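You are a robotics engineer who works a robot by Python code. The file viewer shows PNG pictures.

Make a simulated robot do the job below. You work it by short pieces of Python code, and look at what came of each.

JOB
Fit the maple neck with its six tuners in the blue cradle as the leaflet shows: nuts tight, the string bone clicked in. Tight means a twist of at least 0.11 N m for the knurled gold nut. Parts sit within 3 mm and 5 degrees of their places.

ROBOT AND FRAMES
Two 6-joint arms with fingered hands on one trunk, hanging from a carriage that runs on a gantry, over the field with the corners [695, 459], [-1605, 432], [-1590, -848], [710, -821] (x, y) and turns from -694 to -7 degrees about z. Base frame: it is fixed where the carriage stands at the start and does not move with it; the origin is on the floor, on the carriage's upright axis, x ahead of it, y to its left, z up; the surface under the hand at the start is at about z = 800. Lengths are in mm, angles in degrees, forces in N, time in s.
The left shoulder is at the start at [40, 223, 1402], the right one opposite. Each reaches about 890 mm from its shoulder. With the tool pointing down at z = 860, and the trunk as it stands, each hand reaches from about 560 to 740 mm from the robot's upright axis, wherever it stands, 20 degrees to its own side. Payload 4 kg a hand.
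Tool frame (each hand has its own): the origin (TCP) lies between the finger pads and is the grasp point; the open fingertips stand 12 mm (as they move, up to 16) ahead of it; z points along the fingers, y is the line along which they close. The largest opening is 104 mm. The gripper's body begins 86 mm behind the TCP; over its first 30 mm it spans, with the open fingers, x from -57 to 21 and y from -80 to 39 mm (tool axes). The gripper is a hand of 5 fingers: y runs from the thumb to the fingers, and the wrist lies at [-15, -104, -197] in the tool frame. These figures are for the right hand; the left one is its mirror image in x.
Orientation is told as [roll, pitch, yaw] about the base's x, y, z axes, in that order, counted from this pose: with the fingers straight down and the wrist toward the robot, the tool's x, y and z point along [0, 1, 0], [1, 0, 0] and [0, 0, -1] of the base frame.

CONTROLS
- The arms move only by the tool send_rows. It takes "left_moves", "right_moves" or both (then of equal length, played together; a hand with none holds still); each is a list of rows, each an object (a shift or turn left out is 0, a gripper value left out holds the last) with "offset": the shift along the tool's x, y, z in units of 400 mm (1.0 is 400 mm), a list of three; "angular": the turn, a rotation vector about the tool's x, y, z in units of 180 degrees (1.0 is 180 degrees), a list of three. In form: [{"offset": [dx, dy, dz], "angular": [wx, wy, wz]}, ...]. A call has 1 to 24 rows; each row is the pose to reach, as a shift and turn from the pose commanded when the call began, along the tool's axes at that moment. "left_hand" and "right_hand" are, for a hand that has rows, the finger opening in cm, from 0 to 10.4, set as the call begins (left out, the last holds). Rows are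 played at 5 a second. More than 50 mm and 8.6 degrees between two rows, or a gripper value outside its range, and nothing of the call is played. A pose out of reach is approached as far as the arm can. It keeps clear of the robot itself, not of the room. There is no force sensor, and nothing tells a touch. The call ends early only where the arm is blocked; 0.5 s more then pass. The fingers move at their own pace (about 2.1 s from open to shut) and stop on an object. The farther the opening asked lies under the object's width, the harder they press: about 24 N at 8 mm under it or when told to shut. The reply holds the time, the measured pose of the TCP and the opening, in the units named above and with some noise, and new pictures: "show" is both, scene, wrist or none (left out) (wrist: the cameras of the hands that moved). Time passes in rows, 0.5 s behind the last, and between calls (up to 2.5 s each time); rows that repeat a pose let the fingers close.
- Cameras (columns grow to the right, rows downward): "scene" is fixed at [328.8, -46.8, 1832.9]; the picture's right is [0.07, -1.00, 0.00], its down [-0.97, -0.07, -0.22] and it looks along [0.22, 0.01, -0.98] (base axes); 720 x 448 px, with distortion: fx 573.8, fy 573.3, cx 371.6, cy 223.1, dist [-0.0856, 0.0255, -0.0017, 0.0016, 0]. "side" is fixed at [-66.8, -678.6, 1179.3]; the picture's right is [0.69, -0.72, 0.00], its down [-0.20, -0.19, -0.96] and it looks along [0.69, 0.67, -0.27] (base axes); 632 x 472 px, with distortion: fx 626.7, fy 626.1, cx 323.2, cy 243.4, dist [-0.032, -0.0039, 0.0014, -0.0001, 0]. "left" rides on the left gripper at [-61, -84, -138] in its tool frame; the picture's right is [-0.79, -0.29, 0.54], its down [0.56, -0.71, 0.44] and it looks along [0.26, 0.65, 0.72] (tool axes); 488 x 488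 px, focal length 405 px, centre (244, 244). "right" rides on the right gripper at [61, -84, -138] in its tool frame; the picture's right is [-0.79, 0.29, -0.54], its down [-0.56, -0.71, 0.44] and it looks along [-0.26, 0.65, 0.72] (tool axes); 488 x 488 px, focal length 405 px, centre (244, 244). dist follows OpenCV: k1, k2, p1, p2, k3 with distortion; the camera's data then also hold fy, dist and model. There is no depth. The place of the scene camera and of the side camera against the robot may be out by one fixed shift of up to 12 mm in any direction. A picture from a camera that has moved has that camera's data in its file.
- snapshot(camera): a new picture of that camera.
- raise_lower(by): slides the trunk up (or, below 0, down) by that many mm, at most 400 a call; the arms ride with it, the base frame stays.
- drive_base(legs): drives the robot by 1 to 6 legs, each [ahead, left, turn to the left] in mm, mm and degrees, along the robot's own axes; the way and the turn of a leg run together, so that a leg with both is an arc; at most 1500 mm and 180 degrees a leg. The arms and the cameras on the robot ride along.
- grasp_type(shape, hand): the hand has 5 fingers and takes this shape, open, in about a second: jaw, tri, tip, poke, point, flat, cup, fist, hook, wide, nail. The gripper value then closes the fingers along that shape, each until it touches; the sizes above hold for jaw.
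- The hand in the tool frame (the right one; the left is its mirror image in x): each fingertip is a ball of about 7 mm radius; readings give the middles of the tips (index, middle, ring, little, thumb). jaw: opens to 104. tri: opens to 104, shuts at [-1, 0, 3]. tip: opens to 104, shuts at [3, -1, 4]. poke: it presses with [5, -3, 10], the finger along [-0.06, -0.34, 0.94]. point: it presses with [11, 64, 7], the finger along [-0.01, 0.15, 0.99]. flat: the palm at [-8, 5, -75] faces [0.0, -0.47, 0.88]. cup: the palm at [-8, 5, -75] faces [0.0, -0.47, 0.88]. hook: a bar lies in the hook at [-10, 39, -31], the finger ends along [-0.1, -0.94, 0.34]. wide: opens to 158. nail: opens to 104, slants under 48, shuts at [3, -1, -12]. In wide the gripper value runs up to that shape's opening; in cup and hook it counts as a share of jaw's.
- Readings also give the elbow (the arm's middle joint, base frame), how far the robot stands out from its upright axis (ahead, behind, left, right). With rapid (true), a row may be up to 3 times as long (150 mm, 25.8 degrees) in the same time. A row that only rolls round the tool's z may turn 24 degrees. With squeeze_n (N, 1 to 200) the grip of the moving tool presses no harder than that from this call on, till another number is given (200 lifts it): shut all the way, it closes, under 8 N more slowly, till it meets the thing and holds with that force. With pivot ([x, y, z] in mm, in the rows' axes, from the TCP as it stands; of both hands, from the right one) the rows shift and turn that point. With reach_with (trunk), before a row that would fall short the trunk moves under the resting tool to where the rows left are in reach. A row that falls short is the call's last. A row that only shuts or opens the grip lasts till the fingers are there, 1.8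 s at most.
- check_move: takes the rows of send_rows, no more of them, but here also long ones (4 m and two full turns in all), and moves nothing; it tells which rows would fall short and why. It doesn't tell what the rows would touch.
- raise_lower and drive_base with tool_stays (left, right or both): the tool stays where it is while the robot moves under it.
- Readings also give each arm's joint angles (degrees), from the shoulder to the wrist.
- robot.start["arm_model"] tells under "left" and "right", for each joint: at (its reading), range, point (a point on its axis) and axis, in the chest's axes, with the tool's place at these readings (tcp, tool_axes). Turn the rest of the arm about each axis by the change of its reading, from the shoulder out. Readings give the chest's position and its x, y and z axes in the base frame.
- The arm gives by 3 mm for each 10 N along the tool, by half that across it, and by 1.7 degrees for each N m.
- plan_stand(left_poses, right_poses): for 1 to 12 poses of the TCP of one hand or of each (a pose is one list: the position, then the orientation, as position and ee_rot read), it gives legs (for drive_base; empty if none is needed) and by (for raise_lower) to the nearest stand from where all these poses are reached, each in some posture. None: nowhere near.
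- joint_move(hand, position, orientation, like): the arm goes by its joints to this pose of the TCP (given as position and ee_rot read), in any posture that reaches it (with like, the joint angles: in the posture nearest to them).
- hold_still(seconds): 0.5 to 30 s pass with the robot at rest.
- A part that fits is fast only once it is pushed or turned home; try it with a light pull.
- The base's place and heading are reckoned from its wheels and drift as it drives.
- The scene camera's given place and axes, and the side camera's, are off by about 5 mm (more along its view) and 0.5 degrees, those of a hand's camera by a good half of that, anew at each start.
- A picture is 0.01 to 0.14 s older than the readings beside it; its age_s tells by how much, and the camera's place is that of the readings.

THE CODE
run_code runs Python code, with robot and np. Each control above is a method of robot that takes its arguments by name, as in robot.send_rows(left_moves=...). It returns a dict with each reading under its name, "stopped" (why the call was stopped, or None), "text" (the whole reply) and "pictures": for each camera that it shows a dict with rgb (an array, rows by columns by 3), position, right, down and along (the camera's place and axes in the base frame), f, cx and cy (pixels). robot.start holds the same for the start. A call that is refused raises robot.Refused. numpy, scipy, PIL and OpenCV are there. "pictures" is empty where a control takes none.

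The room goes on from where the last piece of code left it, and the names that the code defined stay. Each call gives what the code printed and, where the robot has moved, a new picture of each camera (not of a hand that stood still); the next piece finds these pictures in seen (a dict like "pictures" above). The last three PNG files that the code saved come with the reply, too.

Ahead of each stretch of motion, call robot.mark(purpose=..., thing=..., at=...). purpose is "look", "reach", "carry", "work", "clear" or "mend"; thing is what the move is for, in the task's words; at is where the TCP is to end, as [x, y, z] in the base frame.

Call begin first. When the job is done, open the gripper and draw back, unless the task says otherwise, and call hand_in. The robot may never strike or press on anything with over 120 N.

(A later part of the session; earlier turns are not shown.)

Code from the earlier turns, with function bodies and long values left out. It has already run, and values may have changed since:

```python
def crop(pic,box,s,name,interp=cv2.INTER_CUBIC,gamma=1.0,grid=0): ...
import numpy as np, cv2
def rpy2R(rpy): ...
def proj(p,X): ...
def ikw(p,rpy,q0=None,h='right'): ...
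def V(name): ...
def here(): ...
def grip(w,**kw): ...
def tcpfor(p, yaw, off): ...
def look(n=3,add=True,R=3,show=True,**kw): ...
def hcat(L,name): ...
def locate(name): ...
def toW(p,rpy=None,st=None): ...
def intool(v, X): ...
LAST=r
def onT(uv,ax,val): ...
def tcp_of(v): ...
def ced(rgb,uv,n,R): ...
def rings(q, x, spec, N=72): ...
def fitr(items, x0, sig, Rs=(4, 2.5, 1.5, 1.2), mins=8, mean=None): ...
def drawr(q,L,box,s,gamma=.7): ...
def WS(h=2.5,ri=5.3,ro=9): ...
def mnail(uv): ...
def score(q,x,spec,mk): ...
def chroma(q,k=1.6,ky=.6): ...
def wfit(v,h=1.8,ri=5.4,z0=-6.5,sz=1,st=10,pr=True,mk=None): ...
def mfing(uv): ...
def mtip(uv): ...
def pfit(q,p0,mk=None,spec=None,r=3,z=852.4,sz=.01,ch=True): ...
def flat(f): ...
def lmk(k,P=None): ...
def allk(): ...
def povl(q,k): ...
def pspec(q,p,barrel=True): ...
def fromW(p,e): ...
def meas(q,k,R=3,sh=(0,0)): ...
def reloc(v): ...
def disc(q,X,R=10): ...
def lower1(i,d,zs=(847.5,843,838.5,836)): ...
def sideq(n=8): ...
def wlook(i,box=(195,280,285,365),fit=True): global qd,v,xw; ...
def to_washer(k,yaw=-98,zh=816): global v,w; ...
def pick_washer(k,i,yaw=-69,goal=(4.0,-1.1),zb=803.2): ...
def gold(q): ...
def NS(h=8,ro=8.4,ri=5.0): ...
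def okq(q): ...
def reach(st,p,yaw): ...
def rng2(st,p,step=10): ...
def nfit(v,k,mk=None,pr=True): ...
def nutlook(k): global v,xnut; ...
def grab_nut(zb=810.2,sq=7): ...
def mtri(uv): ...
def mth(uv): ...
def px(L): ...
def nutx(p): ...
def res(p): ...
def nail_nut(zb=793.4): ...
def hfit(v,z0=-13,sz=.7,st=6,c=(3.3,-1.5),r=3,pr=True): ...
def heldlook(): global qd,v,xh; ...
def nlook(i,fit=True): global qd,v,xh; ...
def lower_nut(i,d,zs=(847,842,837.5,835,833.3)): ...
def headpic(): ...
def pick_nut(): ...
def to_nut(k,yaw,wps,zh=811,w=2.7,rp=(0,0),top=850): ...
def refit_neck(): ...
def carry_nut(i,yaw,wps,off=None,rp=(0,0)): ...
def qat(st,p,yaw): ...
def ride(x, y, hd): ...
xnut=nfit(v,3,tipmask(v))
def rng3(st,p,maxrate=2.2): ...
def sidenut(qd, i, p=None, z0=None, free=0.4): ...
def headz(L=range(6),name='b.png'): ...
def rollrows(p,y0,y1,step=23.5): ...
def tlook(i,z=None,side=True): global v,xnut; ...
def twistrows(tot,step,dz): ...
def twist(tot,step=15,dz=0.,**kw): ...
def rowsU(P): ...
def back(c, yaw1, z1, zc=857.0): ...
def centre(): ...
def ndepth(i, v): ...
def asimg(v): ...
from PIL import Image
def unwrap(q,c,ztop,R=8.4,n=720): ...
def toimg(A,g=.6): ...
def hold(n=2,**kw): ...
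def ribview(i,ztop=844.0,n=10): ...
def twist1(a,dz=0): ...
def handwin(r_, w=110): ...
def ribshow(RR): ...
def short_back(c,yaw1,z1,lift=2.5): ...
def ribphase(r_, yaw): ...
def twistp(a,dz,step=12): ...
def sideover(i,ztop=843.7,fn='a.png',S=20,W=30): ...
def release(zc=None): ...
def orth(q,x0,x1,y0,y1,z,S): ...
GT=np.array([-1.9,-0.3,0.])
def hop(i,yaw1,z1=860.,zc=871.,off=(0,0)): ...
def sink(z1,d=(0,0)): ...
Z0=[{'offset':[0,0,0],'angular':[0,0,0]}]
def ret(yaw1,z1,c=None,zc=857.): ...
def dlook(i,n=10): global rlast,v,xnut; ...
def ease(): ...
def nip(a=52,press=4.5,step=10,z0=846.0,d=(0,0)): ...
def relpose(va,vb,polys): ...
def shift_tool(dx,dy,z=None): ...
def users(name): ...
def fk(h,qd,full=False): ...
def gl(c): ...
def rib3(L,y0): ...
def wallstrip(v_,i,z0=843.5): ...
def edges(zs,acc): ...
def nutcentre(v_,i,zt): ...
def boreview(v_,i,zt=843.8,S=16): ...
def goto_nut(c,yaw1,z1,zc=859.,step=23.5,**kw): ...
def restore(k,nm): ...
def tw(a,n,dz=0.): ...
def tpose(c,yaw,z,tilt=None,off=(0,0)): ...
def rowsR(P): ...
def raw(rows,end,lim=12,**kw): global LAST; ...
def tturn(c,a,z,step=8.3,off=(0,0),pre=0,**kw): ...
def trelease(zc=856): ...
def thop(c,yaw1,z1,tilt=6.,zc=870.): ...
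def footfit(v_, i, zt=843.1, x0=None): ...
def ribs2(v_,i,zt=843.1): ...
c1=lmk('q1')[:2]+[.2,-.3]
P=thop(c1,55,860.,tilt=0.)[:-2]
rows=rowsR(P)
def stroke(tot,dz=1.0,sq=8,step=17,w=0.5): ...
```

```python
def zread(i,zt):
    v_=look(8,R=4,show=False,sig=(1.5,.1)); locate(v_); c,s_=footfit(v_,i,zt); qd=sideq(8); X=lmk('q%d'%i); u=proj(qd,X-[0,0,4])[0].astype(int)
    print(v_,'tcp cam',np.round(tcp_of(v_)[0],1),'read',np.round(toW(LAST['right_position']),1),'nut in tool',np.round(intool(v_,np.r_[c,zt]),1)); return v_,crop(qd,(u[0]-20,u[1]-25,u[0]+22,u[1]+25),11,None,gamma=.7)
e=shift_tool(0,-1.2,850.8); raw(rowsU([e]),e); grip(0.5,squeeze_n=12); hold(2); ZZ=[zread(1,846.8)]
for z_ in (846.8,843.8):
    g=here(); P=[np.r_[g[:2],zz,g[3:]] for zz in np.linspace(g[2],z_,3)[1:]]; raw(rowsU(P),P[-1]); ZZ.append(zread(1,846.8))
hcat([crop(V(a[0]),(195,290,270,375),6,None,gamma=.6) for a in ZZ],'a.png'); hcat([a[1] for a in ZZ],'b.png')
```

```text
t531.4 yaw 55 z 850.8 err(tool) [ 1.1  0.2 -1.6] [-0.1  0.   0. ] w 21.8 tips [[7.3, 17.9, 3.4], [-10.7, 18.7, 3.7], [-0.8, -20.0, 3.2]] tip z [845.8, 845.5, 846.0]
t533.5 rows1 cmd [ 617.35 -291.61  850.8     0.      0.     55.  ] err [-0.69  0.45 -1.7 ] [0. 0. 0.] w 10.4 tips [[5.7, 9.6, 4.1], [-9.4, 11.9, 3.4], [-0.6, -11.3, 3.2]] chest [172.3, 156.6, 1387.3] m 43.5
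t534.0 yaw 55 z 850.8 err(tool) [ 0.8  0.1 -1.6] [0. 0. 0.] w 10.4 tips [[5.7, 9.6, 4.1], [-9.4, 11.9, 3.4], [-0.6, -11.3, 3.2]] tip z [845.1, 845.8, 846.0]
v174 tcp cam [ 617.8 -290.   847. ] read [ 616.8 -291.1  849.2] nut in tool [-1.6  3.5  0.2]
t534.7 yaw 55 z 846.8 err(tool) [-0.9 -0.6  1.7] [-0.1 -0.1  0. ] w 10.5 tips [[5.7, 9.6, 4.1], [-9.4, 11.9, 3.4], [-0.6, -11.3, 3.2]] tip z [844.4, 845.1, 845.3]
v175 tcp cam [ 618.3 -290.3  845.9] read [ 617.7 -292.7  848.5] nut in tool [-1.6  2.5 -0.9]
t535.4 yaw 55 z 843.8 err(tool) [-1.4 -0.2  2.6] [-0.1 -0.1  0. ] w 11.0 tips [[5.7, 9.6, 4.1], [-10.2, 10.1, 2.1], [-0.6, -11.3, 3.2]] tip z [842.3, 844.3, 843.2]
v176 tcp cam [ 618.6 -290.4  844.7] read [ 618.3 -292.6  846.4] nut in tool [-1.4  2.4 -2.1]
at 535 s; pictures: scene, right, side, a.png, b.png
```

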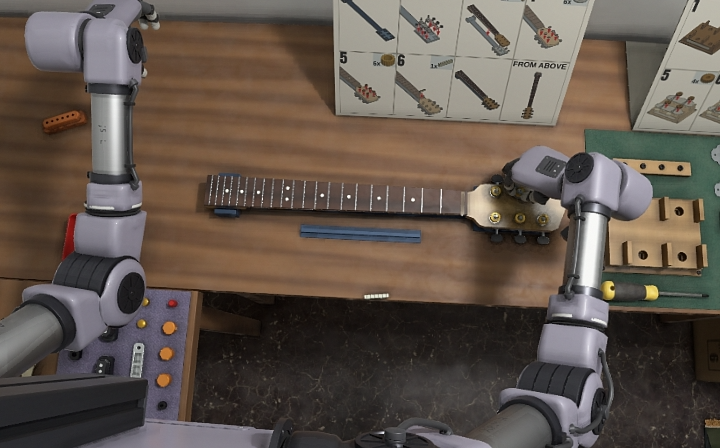

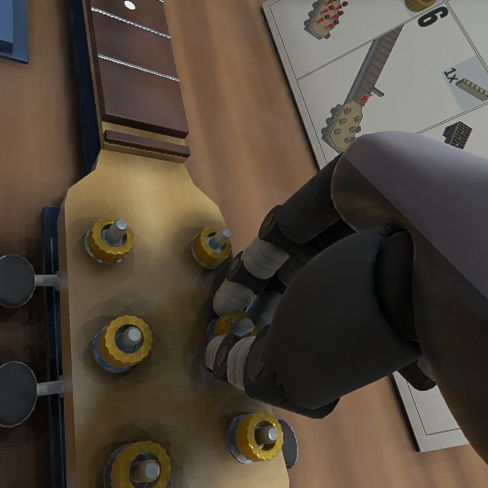

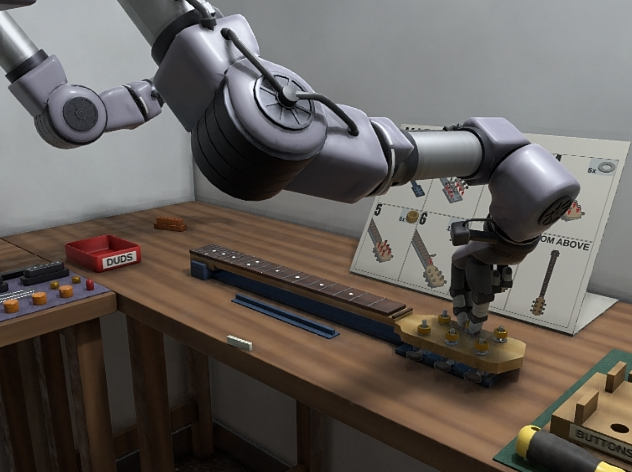

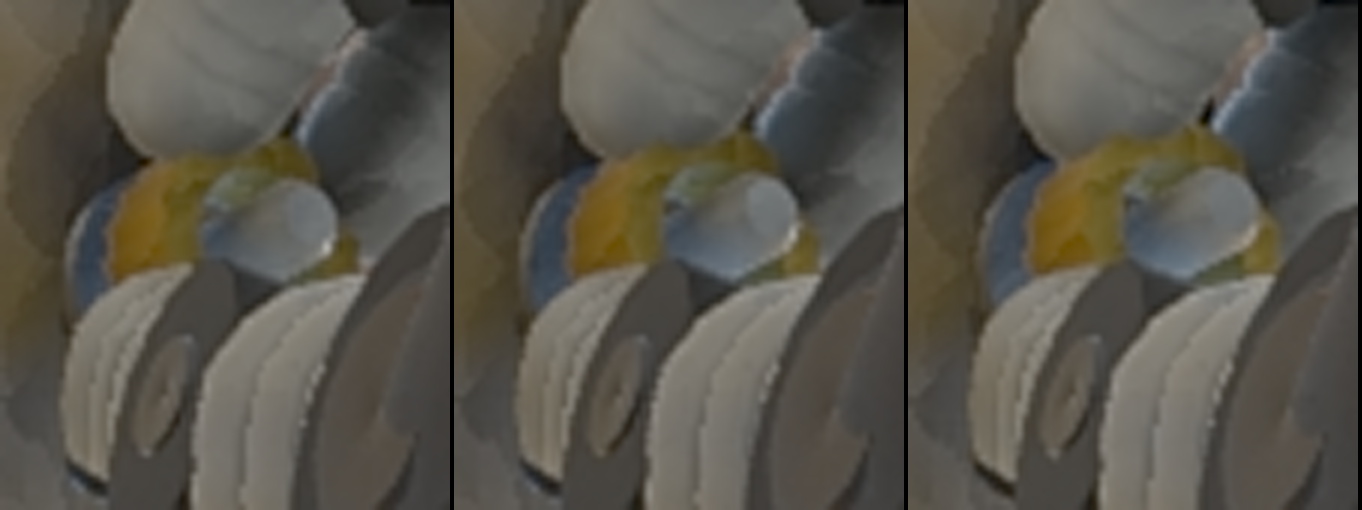

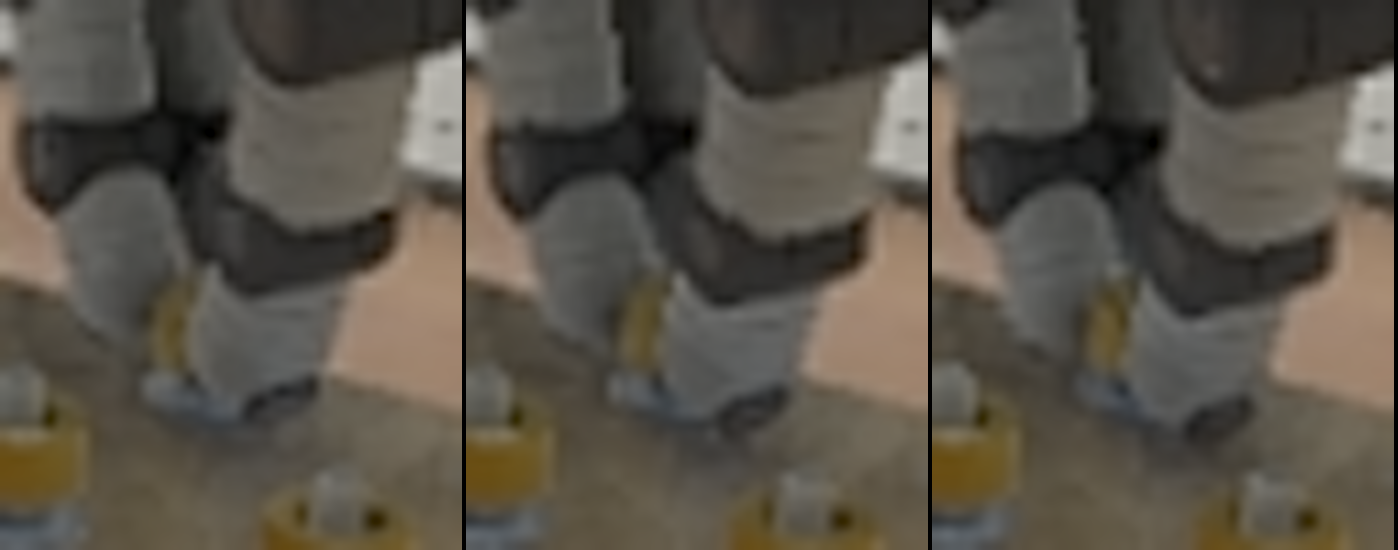

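```python
LAST=robot.hold_still(seconds=1.5); ZZ.append(zread(1,846.8)); print(LAST['right_fingertips'])
hcat([crop(V(a[0]),(195,290,270,375),6,None,gamma=.6) for a in ZZ[1:]],'a.png'); hcat([a[1] for a in ZZ[1:]],'b.png')
```

```text
v177 tcp cam [ 618.6 -290.4  844.6] read [ 618.3 -292.6  846.3] nut in tool [-1.4  2.3 -2.2]
[[5.7, 9.6, 4.1], [-10.2, 10.1, 2.1], [-26.7, -5.2, -66.1], [-43.5, -6.9, -71.0], [-0.3, -11.6, 2.1]]
at 537 s; pictures: scene, side, a.png, b.png
```

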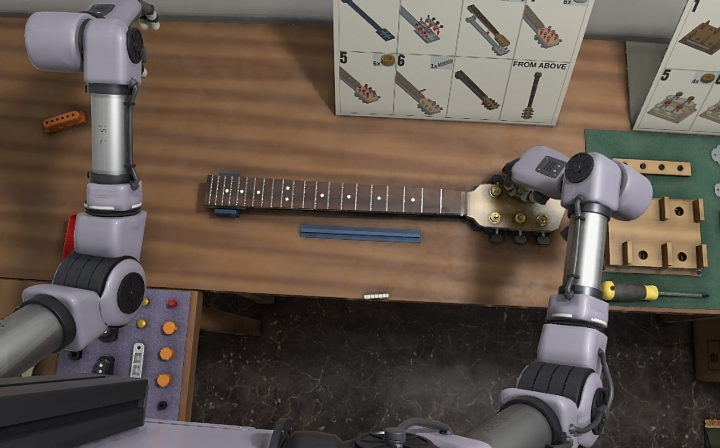

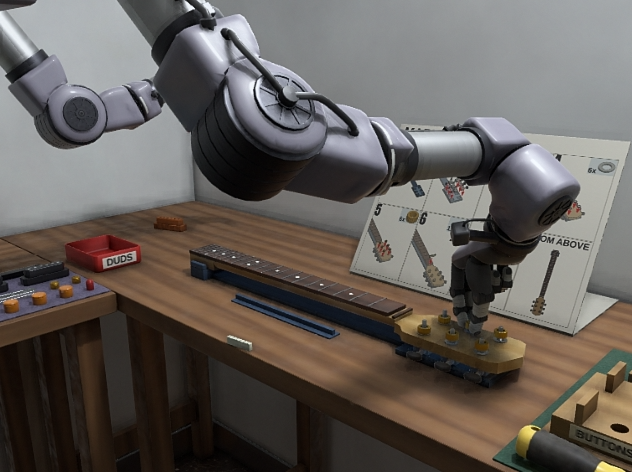

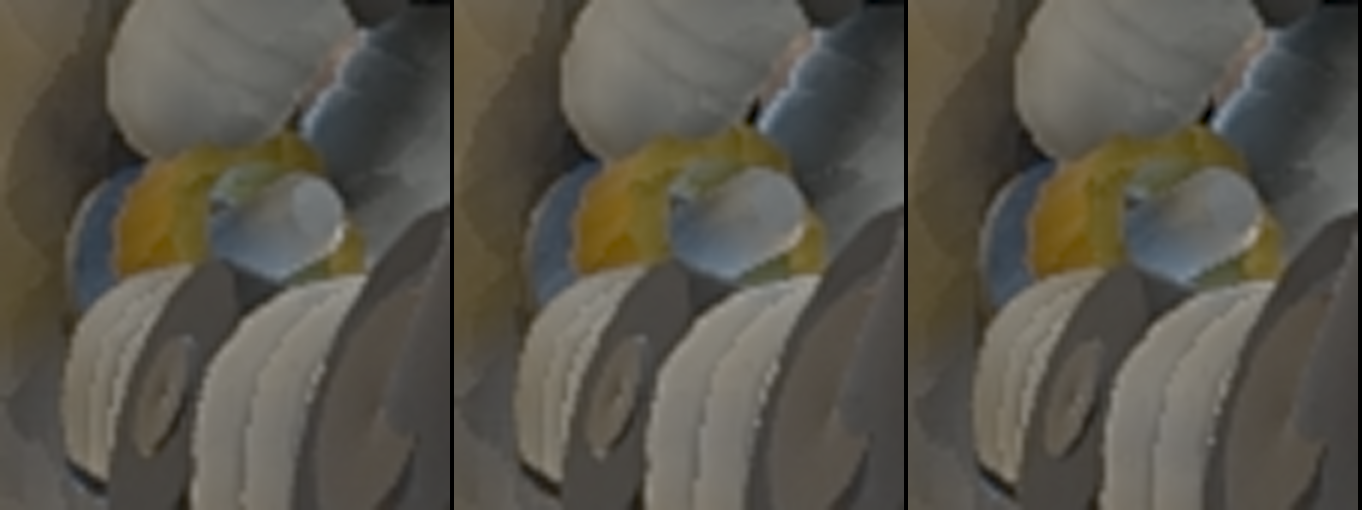

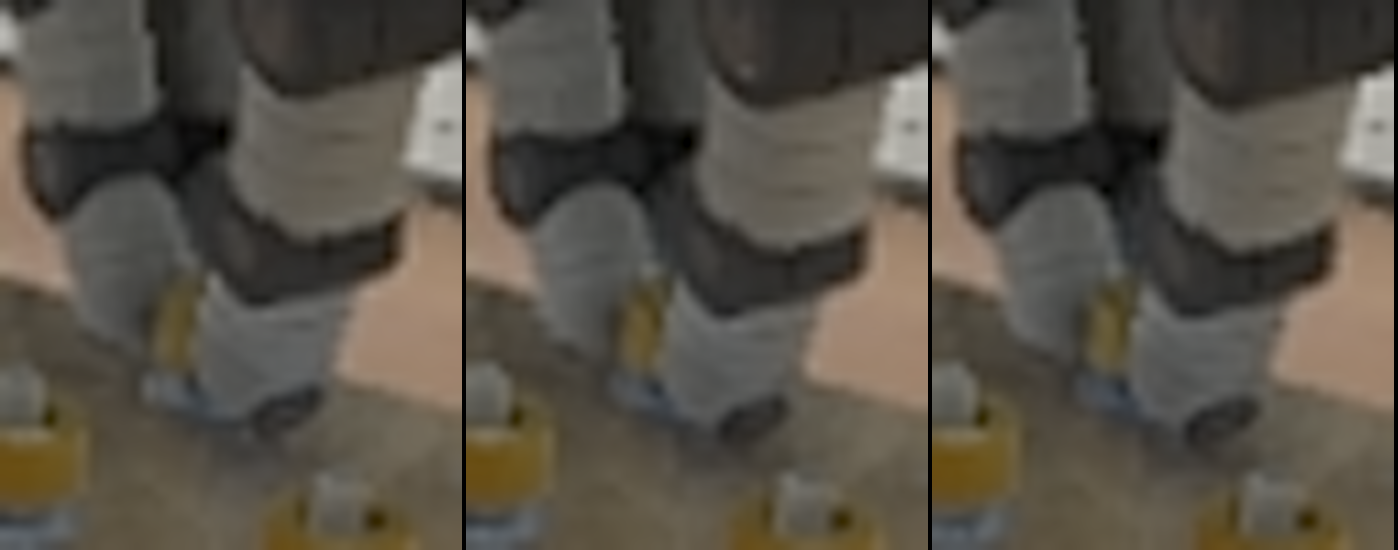

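```python
twist(230,17,-3.7); ret(55,848.5,c=centre()+np.r_[rpy2R([0,0,55])[:2,:2]@np.array([0,.8]),0]); dlook(1)
stroke(230,1.0); ret(55,848.0); dlook(1)
```

```text
t540.4 yaw -175 z 847.5 err(tool) [ 0.9 -1.   0.5] [0.  0.1 0.2] w 9.9 tips [[5.7, 9.6, 4.1], [-9.7, 12.1, 2.6], [-0.8, -12.1, 2.4]] tip z [843.9, 845.4, 845.6]
t545.5 yaw 55 z 848.5 err(tool) [-0.6 -0.9 -1.3] [-0.1  0.1  0.1] w 23.5 tips [[6.8, 18.1, 3.8], [-10.0, 17.4, 3.3], [0.1, -19.0, 2.6]] tip z [843.4, 843.9, 844.6]
post [-0.8   0.22] (21, 0.16) nut top 845.9
v178 in tool [-1.1  -0.48  0.01] cmd frame [-1.7 -1.4  1.3] ribs [(18.8, 2.1), (4.9, 1.2), (15.6, 4.9)]
t550.6 yaw -175 z 847.5 err(tool) [-0.2  0.3 -0.6] [ 0.1 -0.2  0. ] w 10.7 tips [[6.5, 11.3, 3.4], [-9.9, 11.3, 2.9], [0.2, -12.7, 2.3]] tip z [843.5, 844.0, 844.6]
t555.2 yaw 55 z 848.0 err(tool) [ 0.2 -0.4  0.4] [-0.1 -0.1  0.2] w 21.1 tips [[7.2, 17.9, 4.5], [-10.0, 17.8, 3.7], [-0.2, -18.6, 3.2]] tip z [843.9, 844.7, 845.2]
post [-0.35  0.52] (21, 0.17) nut top 845.1
v179 in tool [-1.56 -0.76  0.79] cmd frame [-1.4 -1.1  0.4] ribs [(15.3, 1.9), (1.3, 0.9), (11.8, 4.1)]
at 555 s; pictures: scene, right, side, a.png
```

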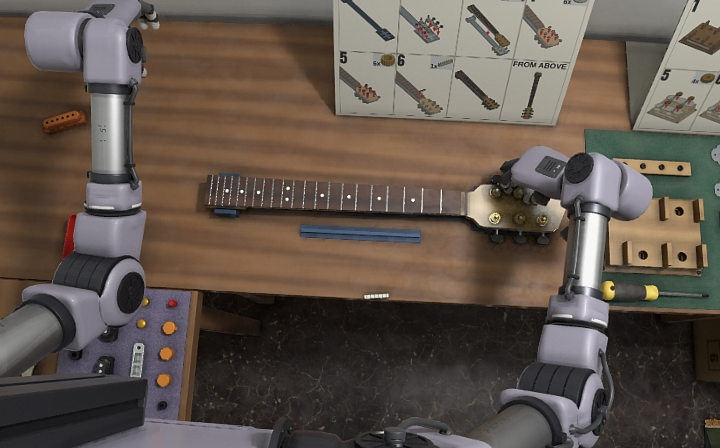

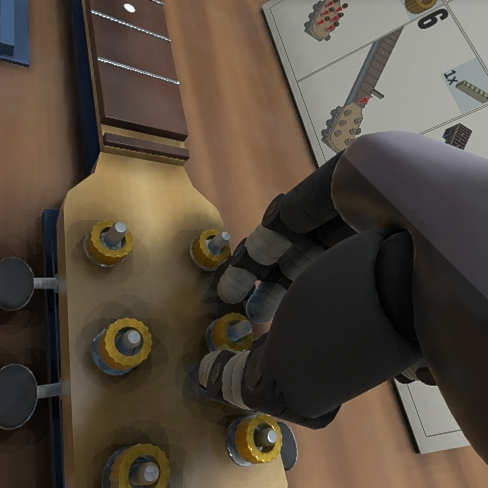

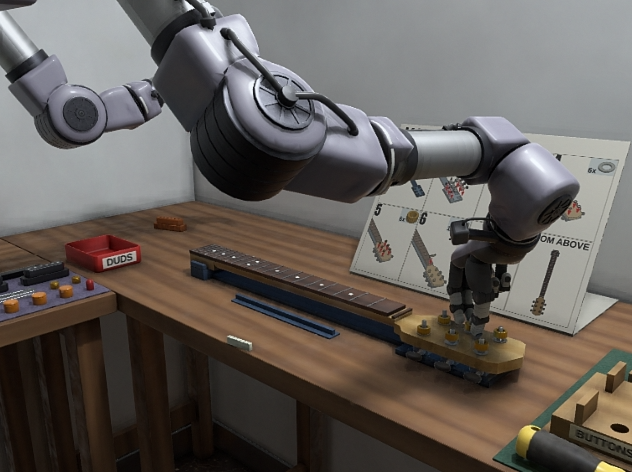

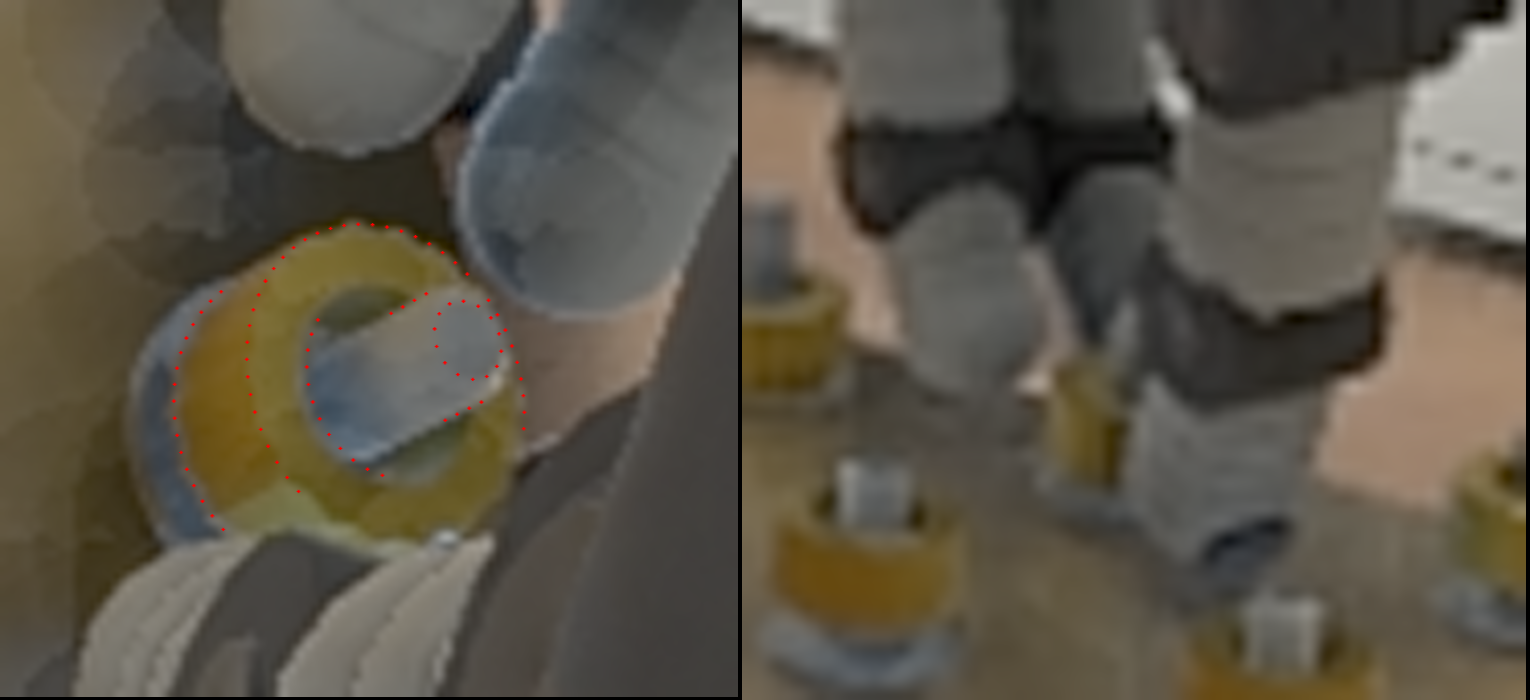

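```python
stroke(230,1.0); ret(55,847.8); dlook(1)
stroke(230,1.2); ret(55,847.8); dlook(1); x0=rlast; ribs2(x0[0],1,xnut[2]);
```

```text
t560.0 yaw -175 z 847.0 err(tool) [-1.1 -2.5 -1. ] [ 0.3  0.  -0.1] w 8.5 tips [[5.4, 8.6, 2.5], [-9.7, 7.5, 2.5], [0.4, -7.8, 3.0]] tip z [843.5, 843.5, 843.0]
t564.3 yaw 55 z 847.8 err(tool) [ 0.7 -0.4  0.2] [0.  0.1 0. ] w 21.2 tips [[7.0, 17.7, 3.3], [-10.0, 18.2, 4.3], [-0.1, -18.5, 3.2]] tip z [844.7, 843.7, 844.8]
post [-0.94  0.28] (18, 0.2) nut top 844.3
v180 in tool [-1.98 -1.27  0.58] cmd frame [-1.3 -1.6  0.4] ribs [(4.8, 2.3), (11.3, 0.8), (0.5, 3.5)]
t569.0 yaw -175 z 846.6 err(tool) [ 0.7  0.3 -0.7] [ 0.3 -0.1 -0.2] w 5.8 tips [[5.8, 8.8, 3.2], [-10.2, 8.4, 3.4], [0.1, -10.8, 3.4]] tip z [842.7, 842.5, 842.5]
t573.6 yaw 55 z 847.8 err(tool) [-1.4 -1.5 -2.9] [0.1 0.  0. ] w 20.8 tips [[5.9, 17.7, 4.3], [-9.8, 18.2, 3.5], [-0.2, -19.1, 2.9]] tip z [840.6, 841.4, 842.0]
post [-0.79  0.34] (24, 0.13) nut top 843.7
v181 in tool [-0.65 -1.31  0.53] cmd frame [-2.1 -2.8  3.4] ribs [(6.3, 2.3), (15.0, 0.9), (2.1, 2.4)]
v181 55 nut [-0.3  0.6] score 0.183 in tool [-0.9 -0.8  0.5] [(9.8, 2.4), (17.7, 0.7), (3.2, 1.5)]
at 574 s; pictures: scene, side, a.png
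```

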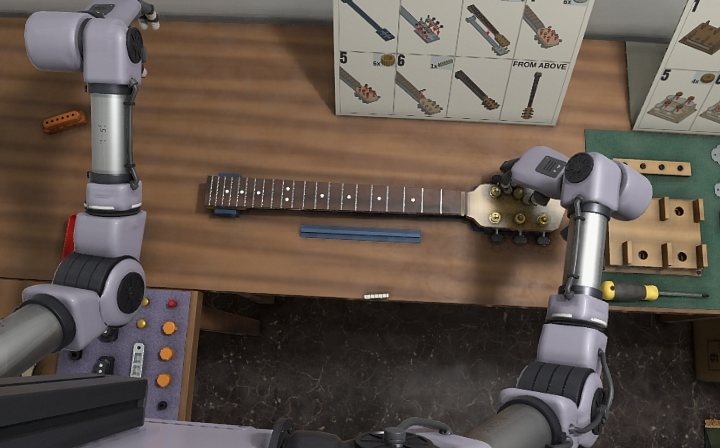

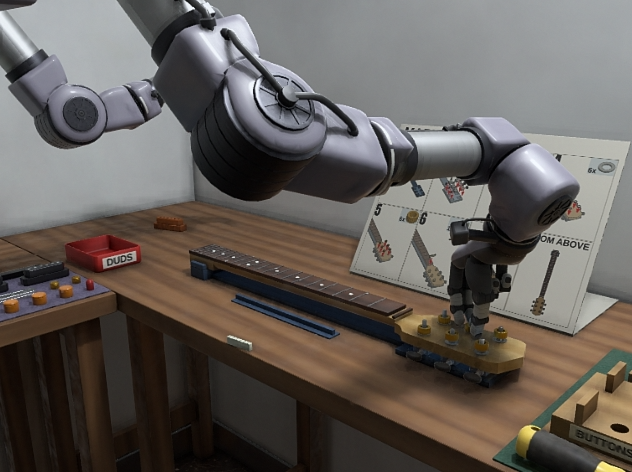

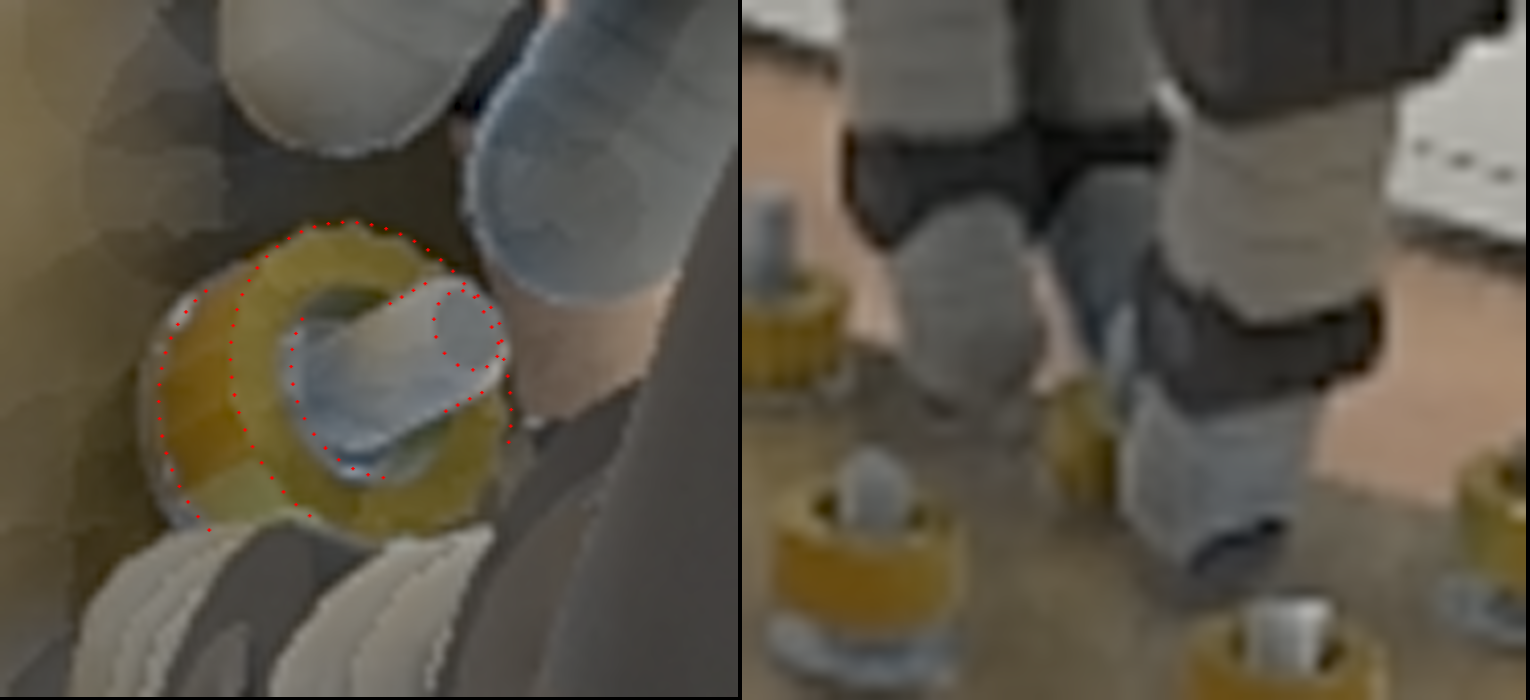

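```python
def rv(i,zt=843.2,n=8):
    v_=look(n,R=4,show=False,sig=(1.2,.1)); locate(v_); return ribs2(v_,i,zt)
def pics(E,y0,w=360):
    toimg(np.vstack([np.roll(a[2],-int(2*y0),axis=1)[15:110,:w] for a in E])).resize((1440,150*len(E)),Image.BICUBIC).save('a.png')
    hcat([crop(V(r_[0]),(195,290,260,375),min(5.5,22/len(E)),None,gamma=.6) for r_ in E],'b.png')
robot.mark(purpose='work',thing='gold nut on post 1',at=[618.5,-291,845.5])
P=[shift_tool(0,-1.2,z) for z in (847,846,845,844.5,844.5)]; raw(rowsU(P),P[-1],right_hand=0.5,squeeze_n=24); E=[rv(1)]
for k_ in range(4):
    tw(16,2); E.append(rv(1))
pics(E,70)
```

```text
t575.1 yaw 55 z 844.5 err(tool) [-1.1 -0.8  1.3] [0.1 0.  0. ] w 6.3 tips [[5.7, 7.3, 3.5], [-9.6, 11.3, 4.1], [0.2, -10.2, 2.0]] tip z [842.3, 841.7, 843.8]
v182 55 nut [-3.2  4.4] score 0.016 in tool [ 2.5  4.2 -0.1] [(11.7, 0.1), (18.8, 0.2), (16.6, 0.1)]
t577.0 yaw 39 z 844.5 err(tool) [ 0.9 -3.3  1.1] [-0.2  0.2 -0.2] w 7.1 tips [[5.8, 1.5, 1.3], [-9.6, 13.7, 4.2], [-0.4, -8.4, 2.4]] tip z [844.3, 841.4, 843.2]
v183 39 nut [-1.7 -4.4] score 0.028 in tool [-6.2 -1.4  1.2] [(8.9, 0.4), (15.6, 0.6), (9.0, 0.4)]
t578.5 yaw 23 z 844.5 err(tool) [ 1.2 -2.8  1. ] [0.1 0.1 0. ] w 5.0 tips [[6.1, 0.9, 1.6], [-9.6, 13.7, 4.2], [0.7, -11.4, 2.9]] tip z [843.9, 841.3, 842.6]
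v184 23 nut [3.4 1.4] score 0.1 in tool [-1.7  4.4  1.3] [(16.9, 0.1), (15.7, 1.4), (10.5, 1.3)]
t581.3 yaw 7 z 844.5 err(tool) [1.  0.4 2.6] [0.3 0.1 0.2] w 4.5 tips [[6.1, 9.3, 3.6], [-9.5, 10.2, 4.4], [1.1, -11.9, 2.7]] tip z [843.5, 842.7, 844.4]
v185 7 nut [3.4 0.4] score 0.136 in tool [-1.4  4.4  1.8] [(4.5, 0.2), (0.8, 1.6), (18.0, 0.9)]
t584.0 yaw -9 z 844.5 err(tool) [0.  0.5 2.7] [0.1 0.3 0. ] w 4.1 tips [[5.4, 7.9, 5.4], [-9.8, 11.4, 3.9], [-0.7, -13.5, 3.1]] tip z [841.8, 843.3, 844.1]
v186 -9 nut [ 3.2 -0.8] score 0.136 in tool [-1.2  3.9  1.5] [(4.9, 0.3), (1.7, 0.6), (0.2, 0.6)]
at 585 s; pictures: scene, right, side, a.png, b.png
```

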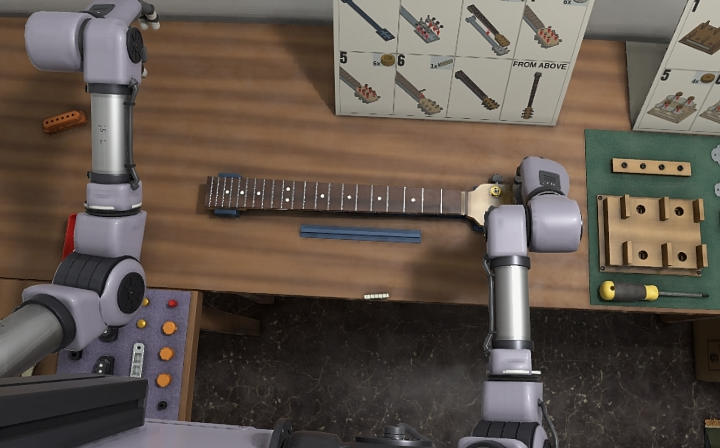

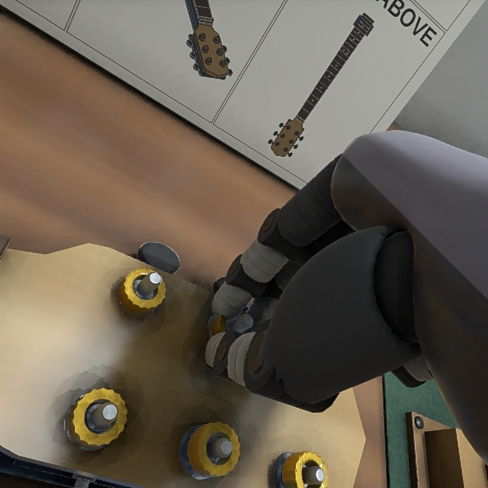

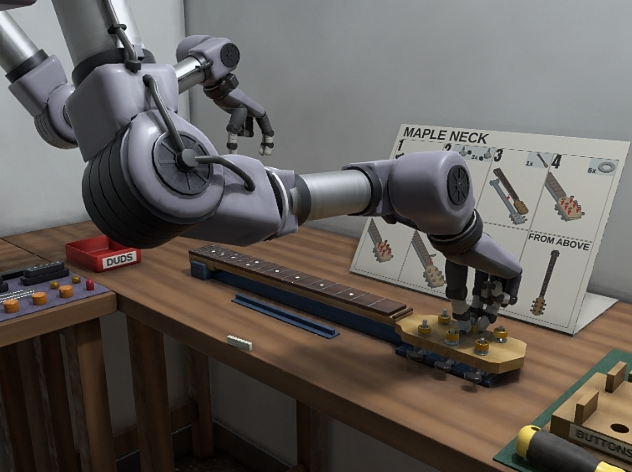

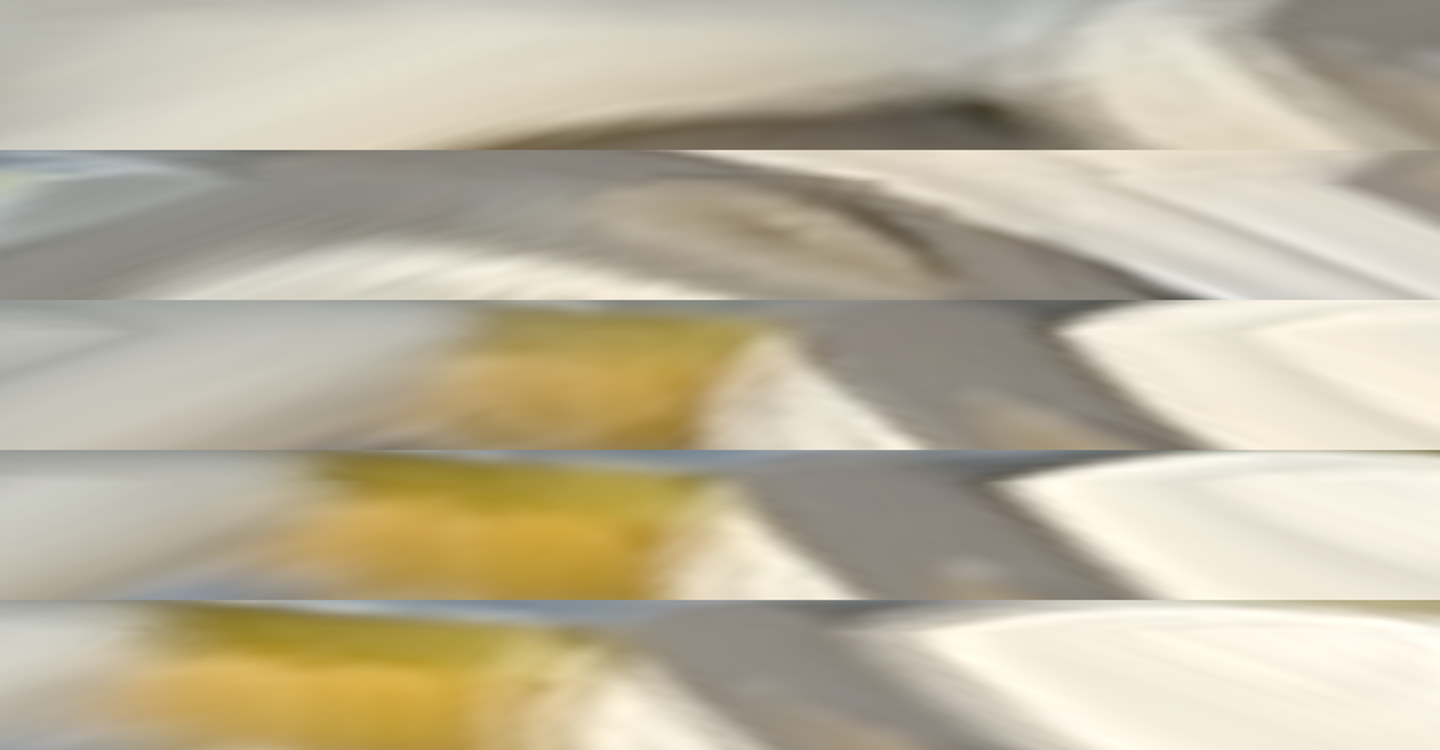

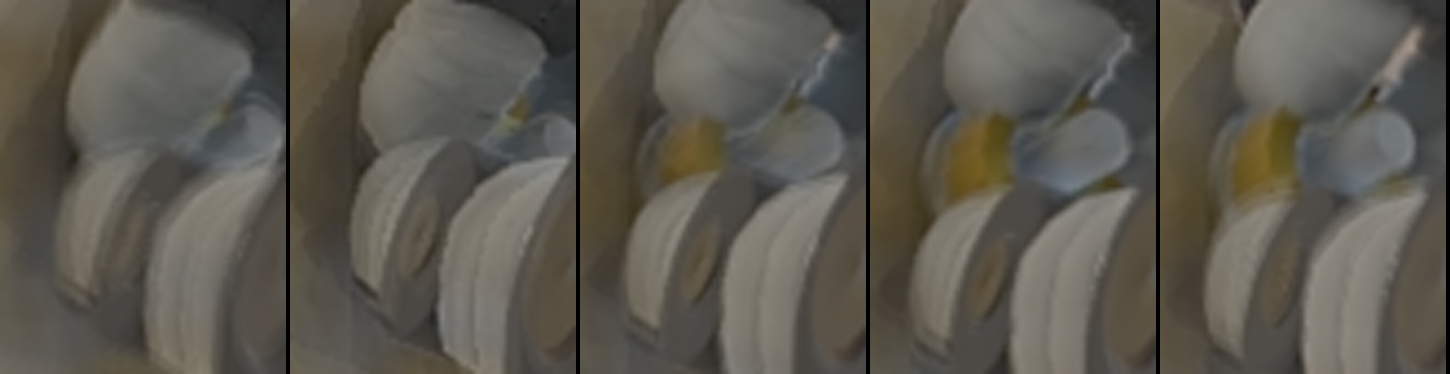

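```python
g=here(); P=[np.r_[g[:2],z,g[3:]] for z in (846,847,847.5,847.5)]; raw(rowsU(P),P[-1],right_hand=2.2); dlook(1,12); x1=rlast; ribs2(x1[0],1,843.2)
Image.fromarray(np.hstack([boreview(v_,i_) for v_,i_ in (('v180',1),('v181',1),(x1[0],1),('v151',0))])).save('b.png')
```

```text
t588.8 yaw -9 z 847.5 err(tool) [ 0.2 -0.5 -0.7] [0.1 0.3 0.1] w 21.5 tips [[7.4, 18.5, 3.8], [-9.5, 18.0, 3.4], [-0.2, -19.5, 3.0]] tip z [843.0, 843.4, 843.8]
post [-0.14  0.35] (17, 0.23) nut top 844.0
v187 in tool [-0.41  1.11  0.55] cmd frame [-0.2  0.6  1.2] ribs [(2.9, 2.9), (7.6, 0.9), (18.5, 2.4)]
v187 -9 nut [0.5 0. ] score 0.185 in tool [-0.7  1.8  1.3] [(3.7, 2.9), (9.0, 0.8), (0.1, 2.3)]
at 589 s; pictures: scene, right, side, a.png, b.png
```

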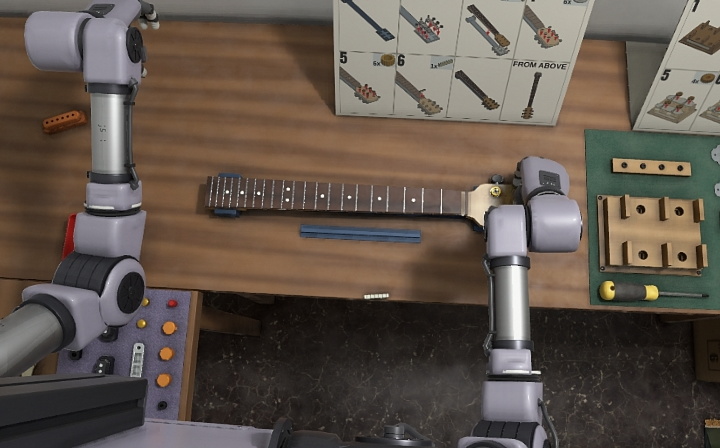

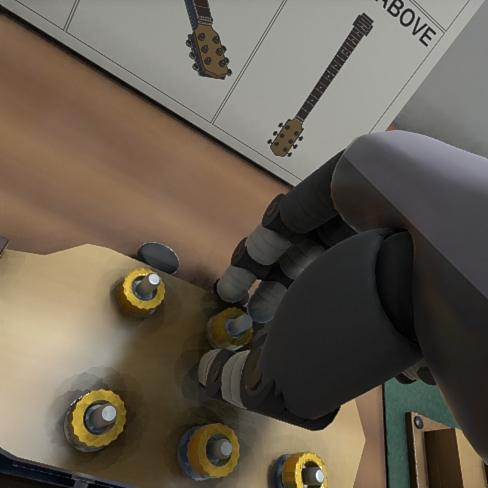

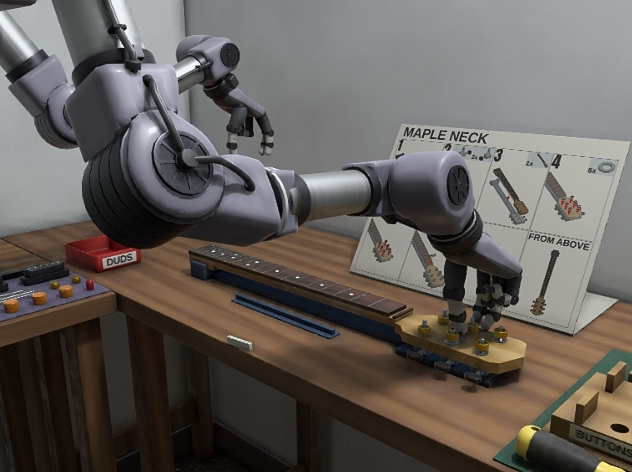

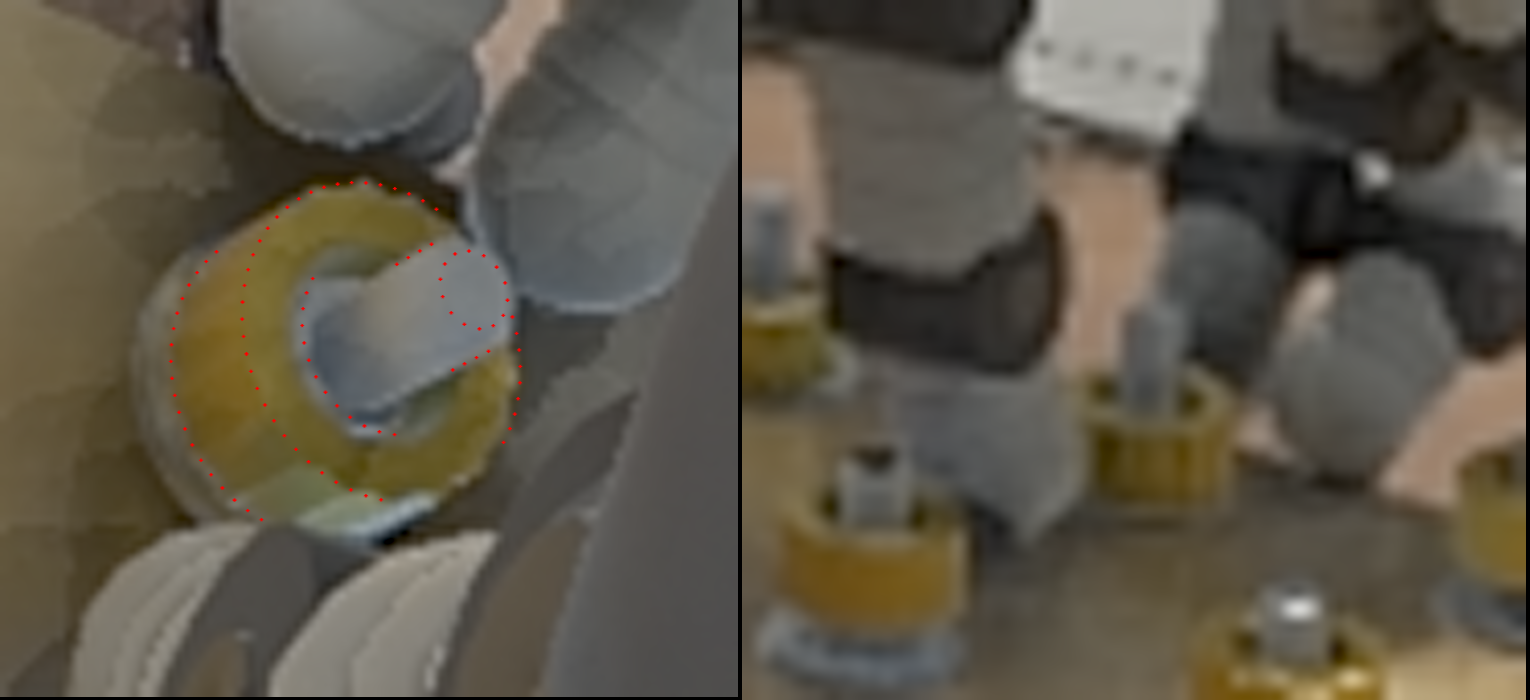

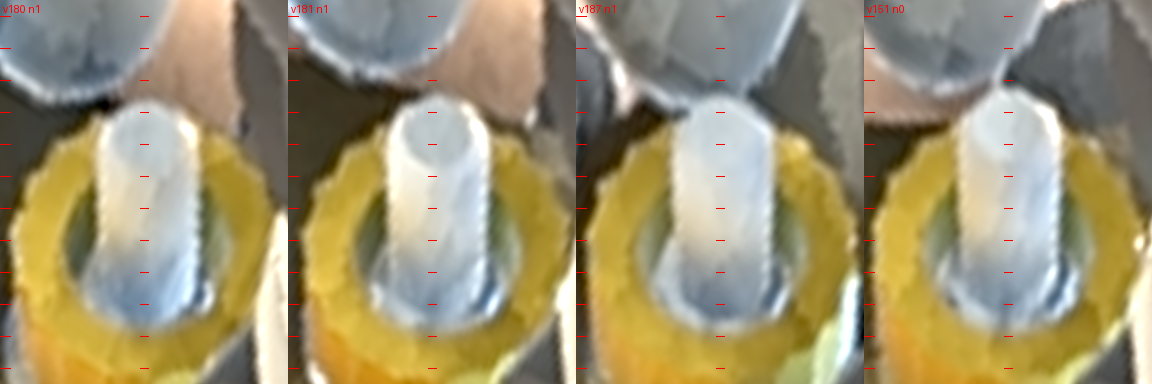

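```python
g=here(); c1=(g[:3]+rpy2R(g[3:])@np.array([-.3,.9,3]))[:2]; print(c1)
P=[tpose(c1,-9,z,t_,off=(-.6,0)) for z,t_ in ((849,3),(848.5,6),(847.5,6))]; raw(rowsR(P),P[-1])
P=[tpose(c1,-9,z,off=(-.6,0)) for z in (847.2,846.5,845.5,845,845)]; raw(rowsR(P),P[-1],right_hand=0.4,squeeze_n=15); E=[rv(1,n=5)]
for k_ in range(3):
    tturn(c1,15,845,off=(-.6,0)); E.append(rv(1,n=5))
pics(E,20)
```

```text
[ 619.94 -291.88]
t589.7 yaw -9 z 847.5 err(tool) [-0.7 -0.4 -0.7] [0.  0.1 0.1] w 21.6 tips [[6.7, 18.3, 3.6], [-9.5, 18.0, 3.4], [-0.2, -19.5, 3.0]] tip z [841.3, 841.5, 845.9]
t591.8 yaw -9 z 845.0 err(tool) [-0.4 -0.9  2.4] [-0.2  0.2  0.1] w 5.5 tips [[5.8, 6.5, 3.8], [-10.5, 10.5, 3.5], [0.2, -5.8, 1.0]] tip z [843.0, 842.9, 847.1]
v188 -9 nut [0.7 0.2] score 0.084 in tool [-2.3  0.8  3. ] [(4.3, 0.4), (10.7, 1.5), (3.2, 1.4)]
t592.6 yaw -24 z 845.0 err(tool) [-0.1 -0.3  3. ] [0.  0.1 0. ] w 5.5 tips [[5.8, 6.5, 3.8], [-10.5, 10.5, 3.5], [0.2, -5.8, 1.0]] tip z [843.5, 843.4, 847.6]
v189 -24 nut [0.5 0.3] score 0.085 in tool [-2.6  0.3  3.1] [(9.8, 0.4), (18.1, 1.8), (10.0, 0.8)]
t593.6 yaw -39 z 845.0 err(tool) [-0.2 -0.2  3.2] [0.2 0.1 0.5] w 5.8 tips [[5.8, 6.5, 3.8], [-10.5, 10.5, 3.5], [-0.9, -6.1, 1.4]] tip z [843.7, 843.6, 847.4]
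v190 -39 nut [ 0.8 -0.1] score 0.084 in tool [-2.9  0.7  3.7] [(15.3, 0.4), (4.6, 1.8), (19.1, 3.7)]
t594.5 yaw -54 z 845.0 err(tool) [-0.4 -0.4  2.4] [0.  0.  0.4] w 5.7 tips [[5.8, 6.5, 3.8], [-10.5, 10.5, 3.5], [0.1, -5.9, 0.6]] tip z [842.9, 842.8, 847.4]
v191 -54 nut [ 0.8 -0.3] score 0.071 in tool [-2.9  0.9  4.1] [(0.8, 0.4), (7.6, 0.9), (2.6, 2.3)]
at 594 s; pictures: scene, right, side, a.png, b.png
```

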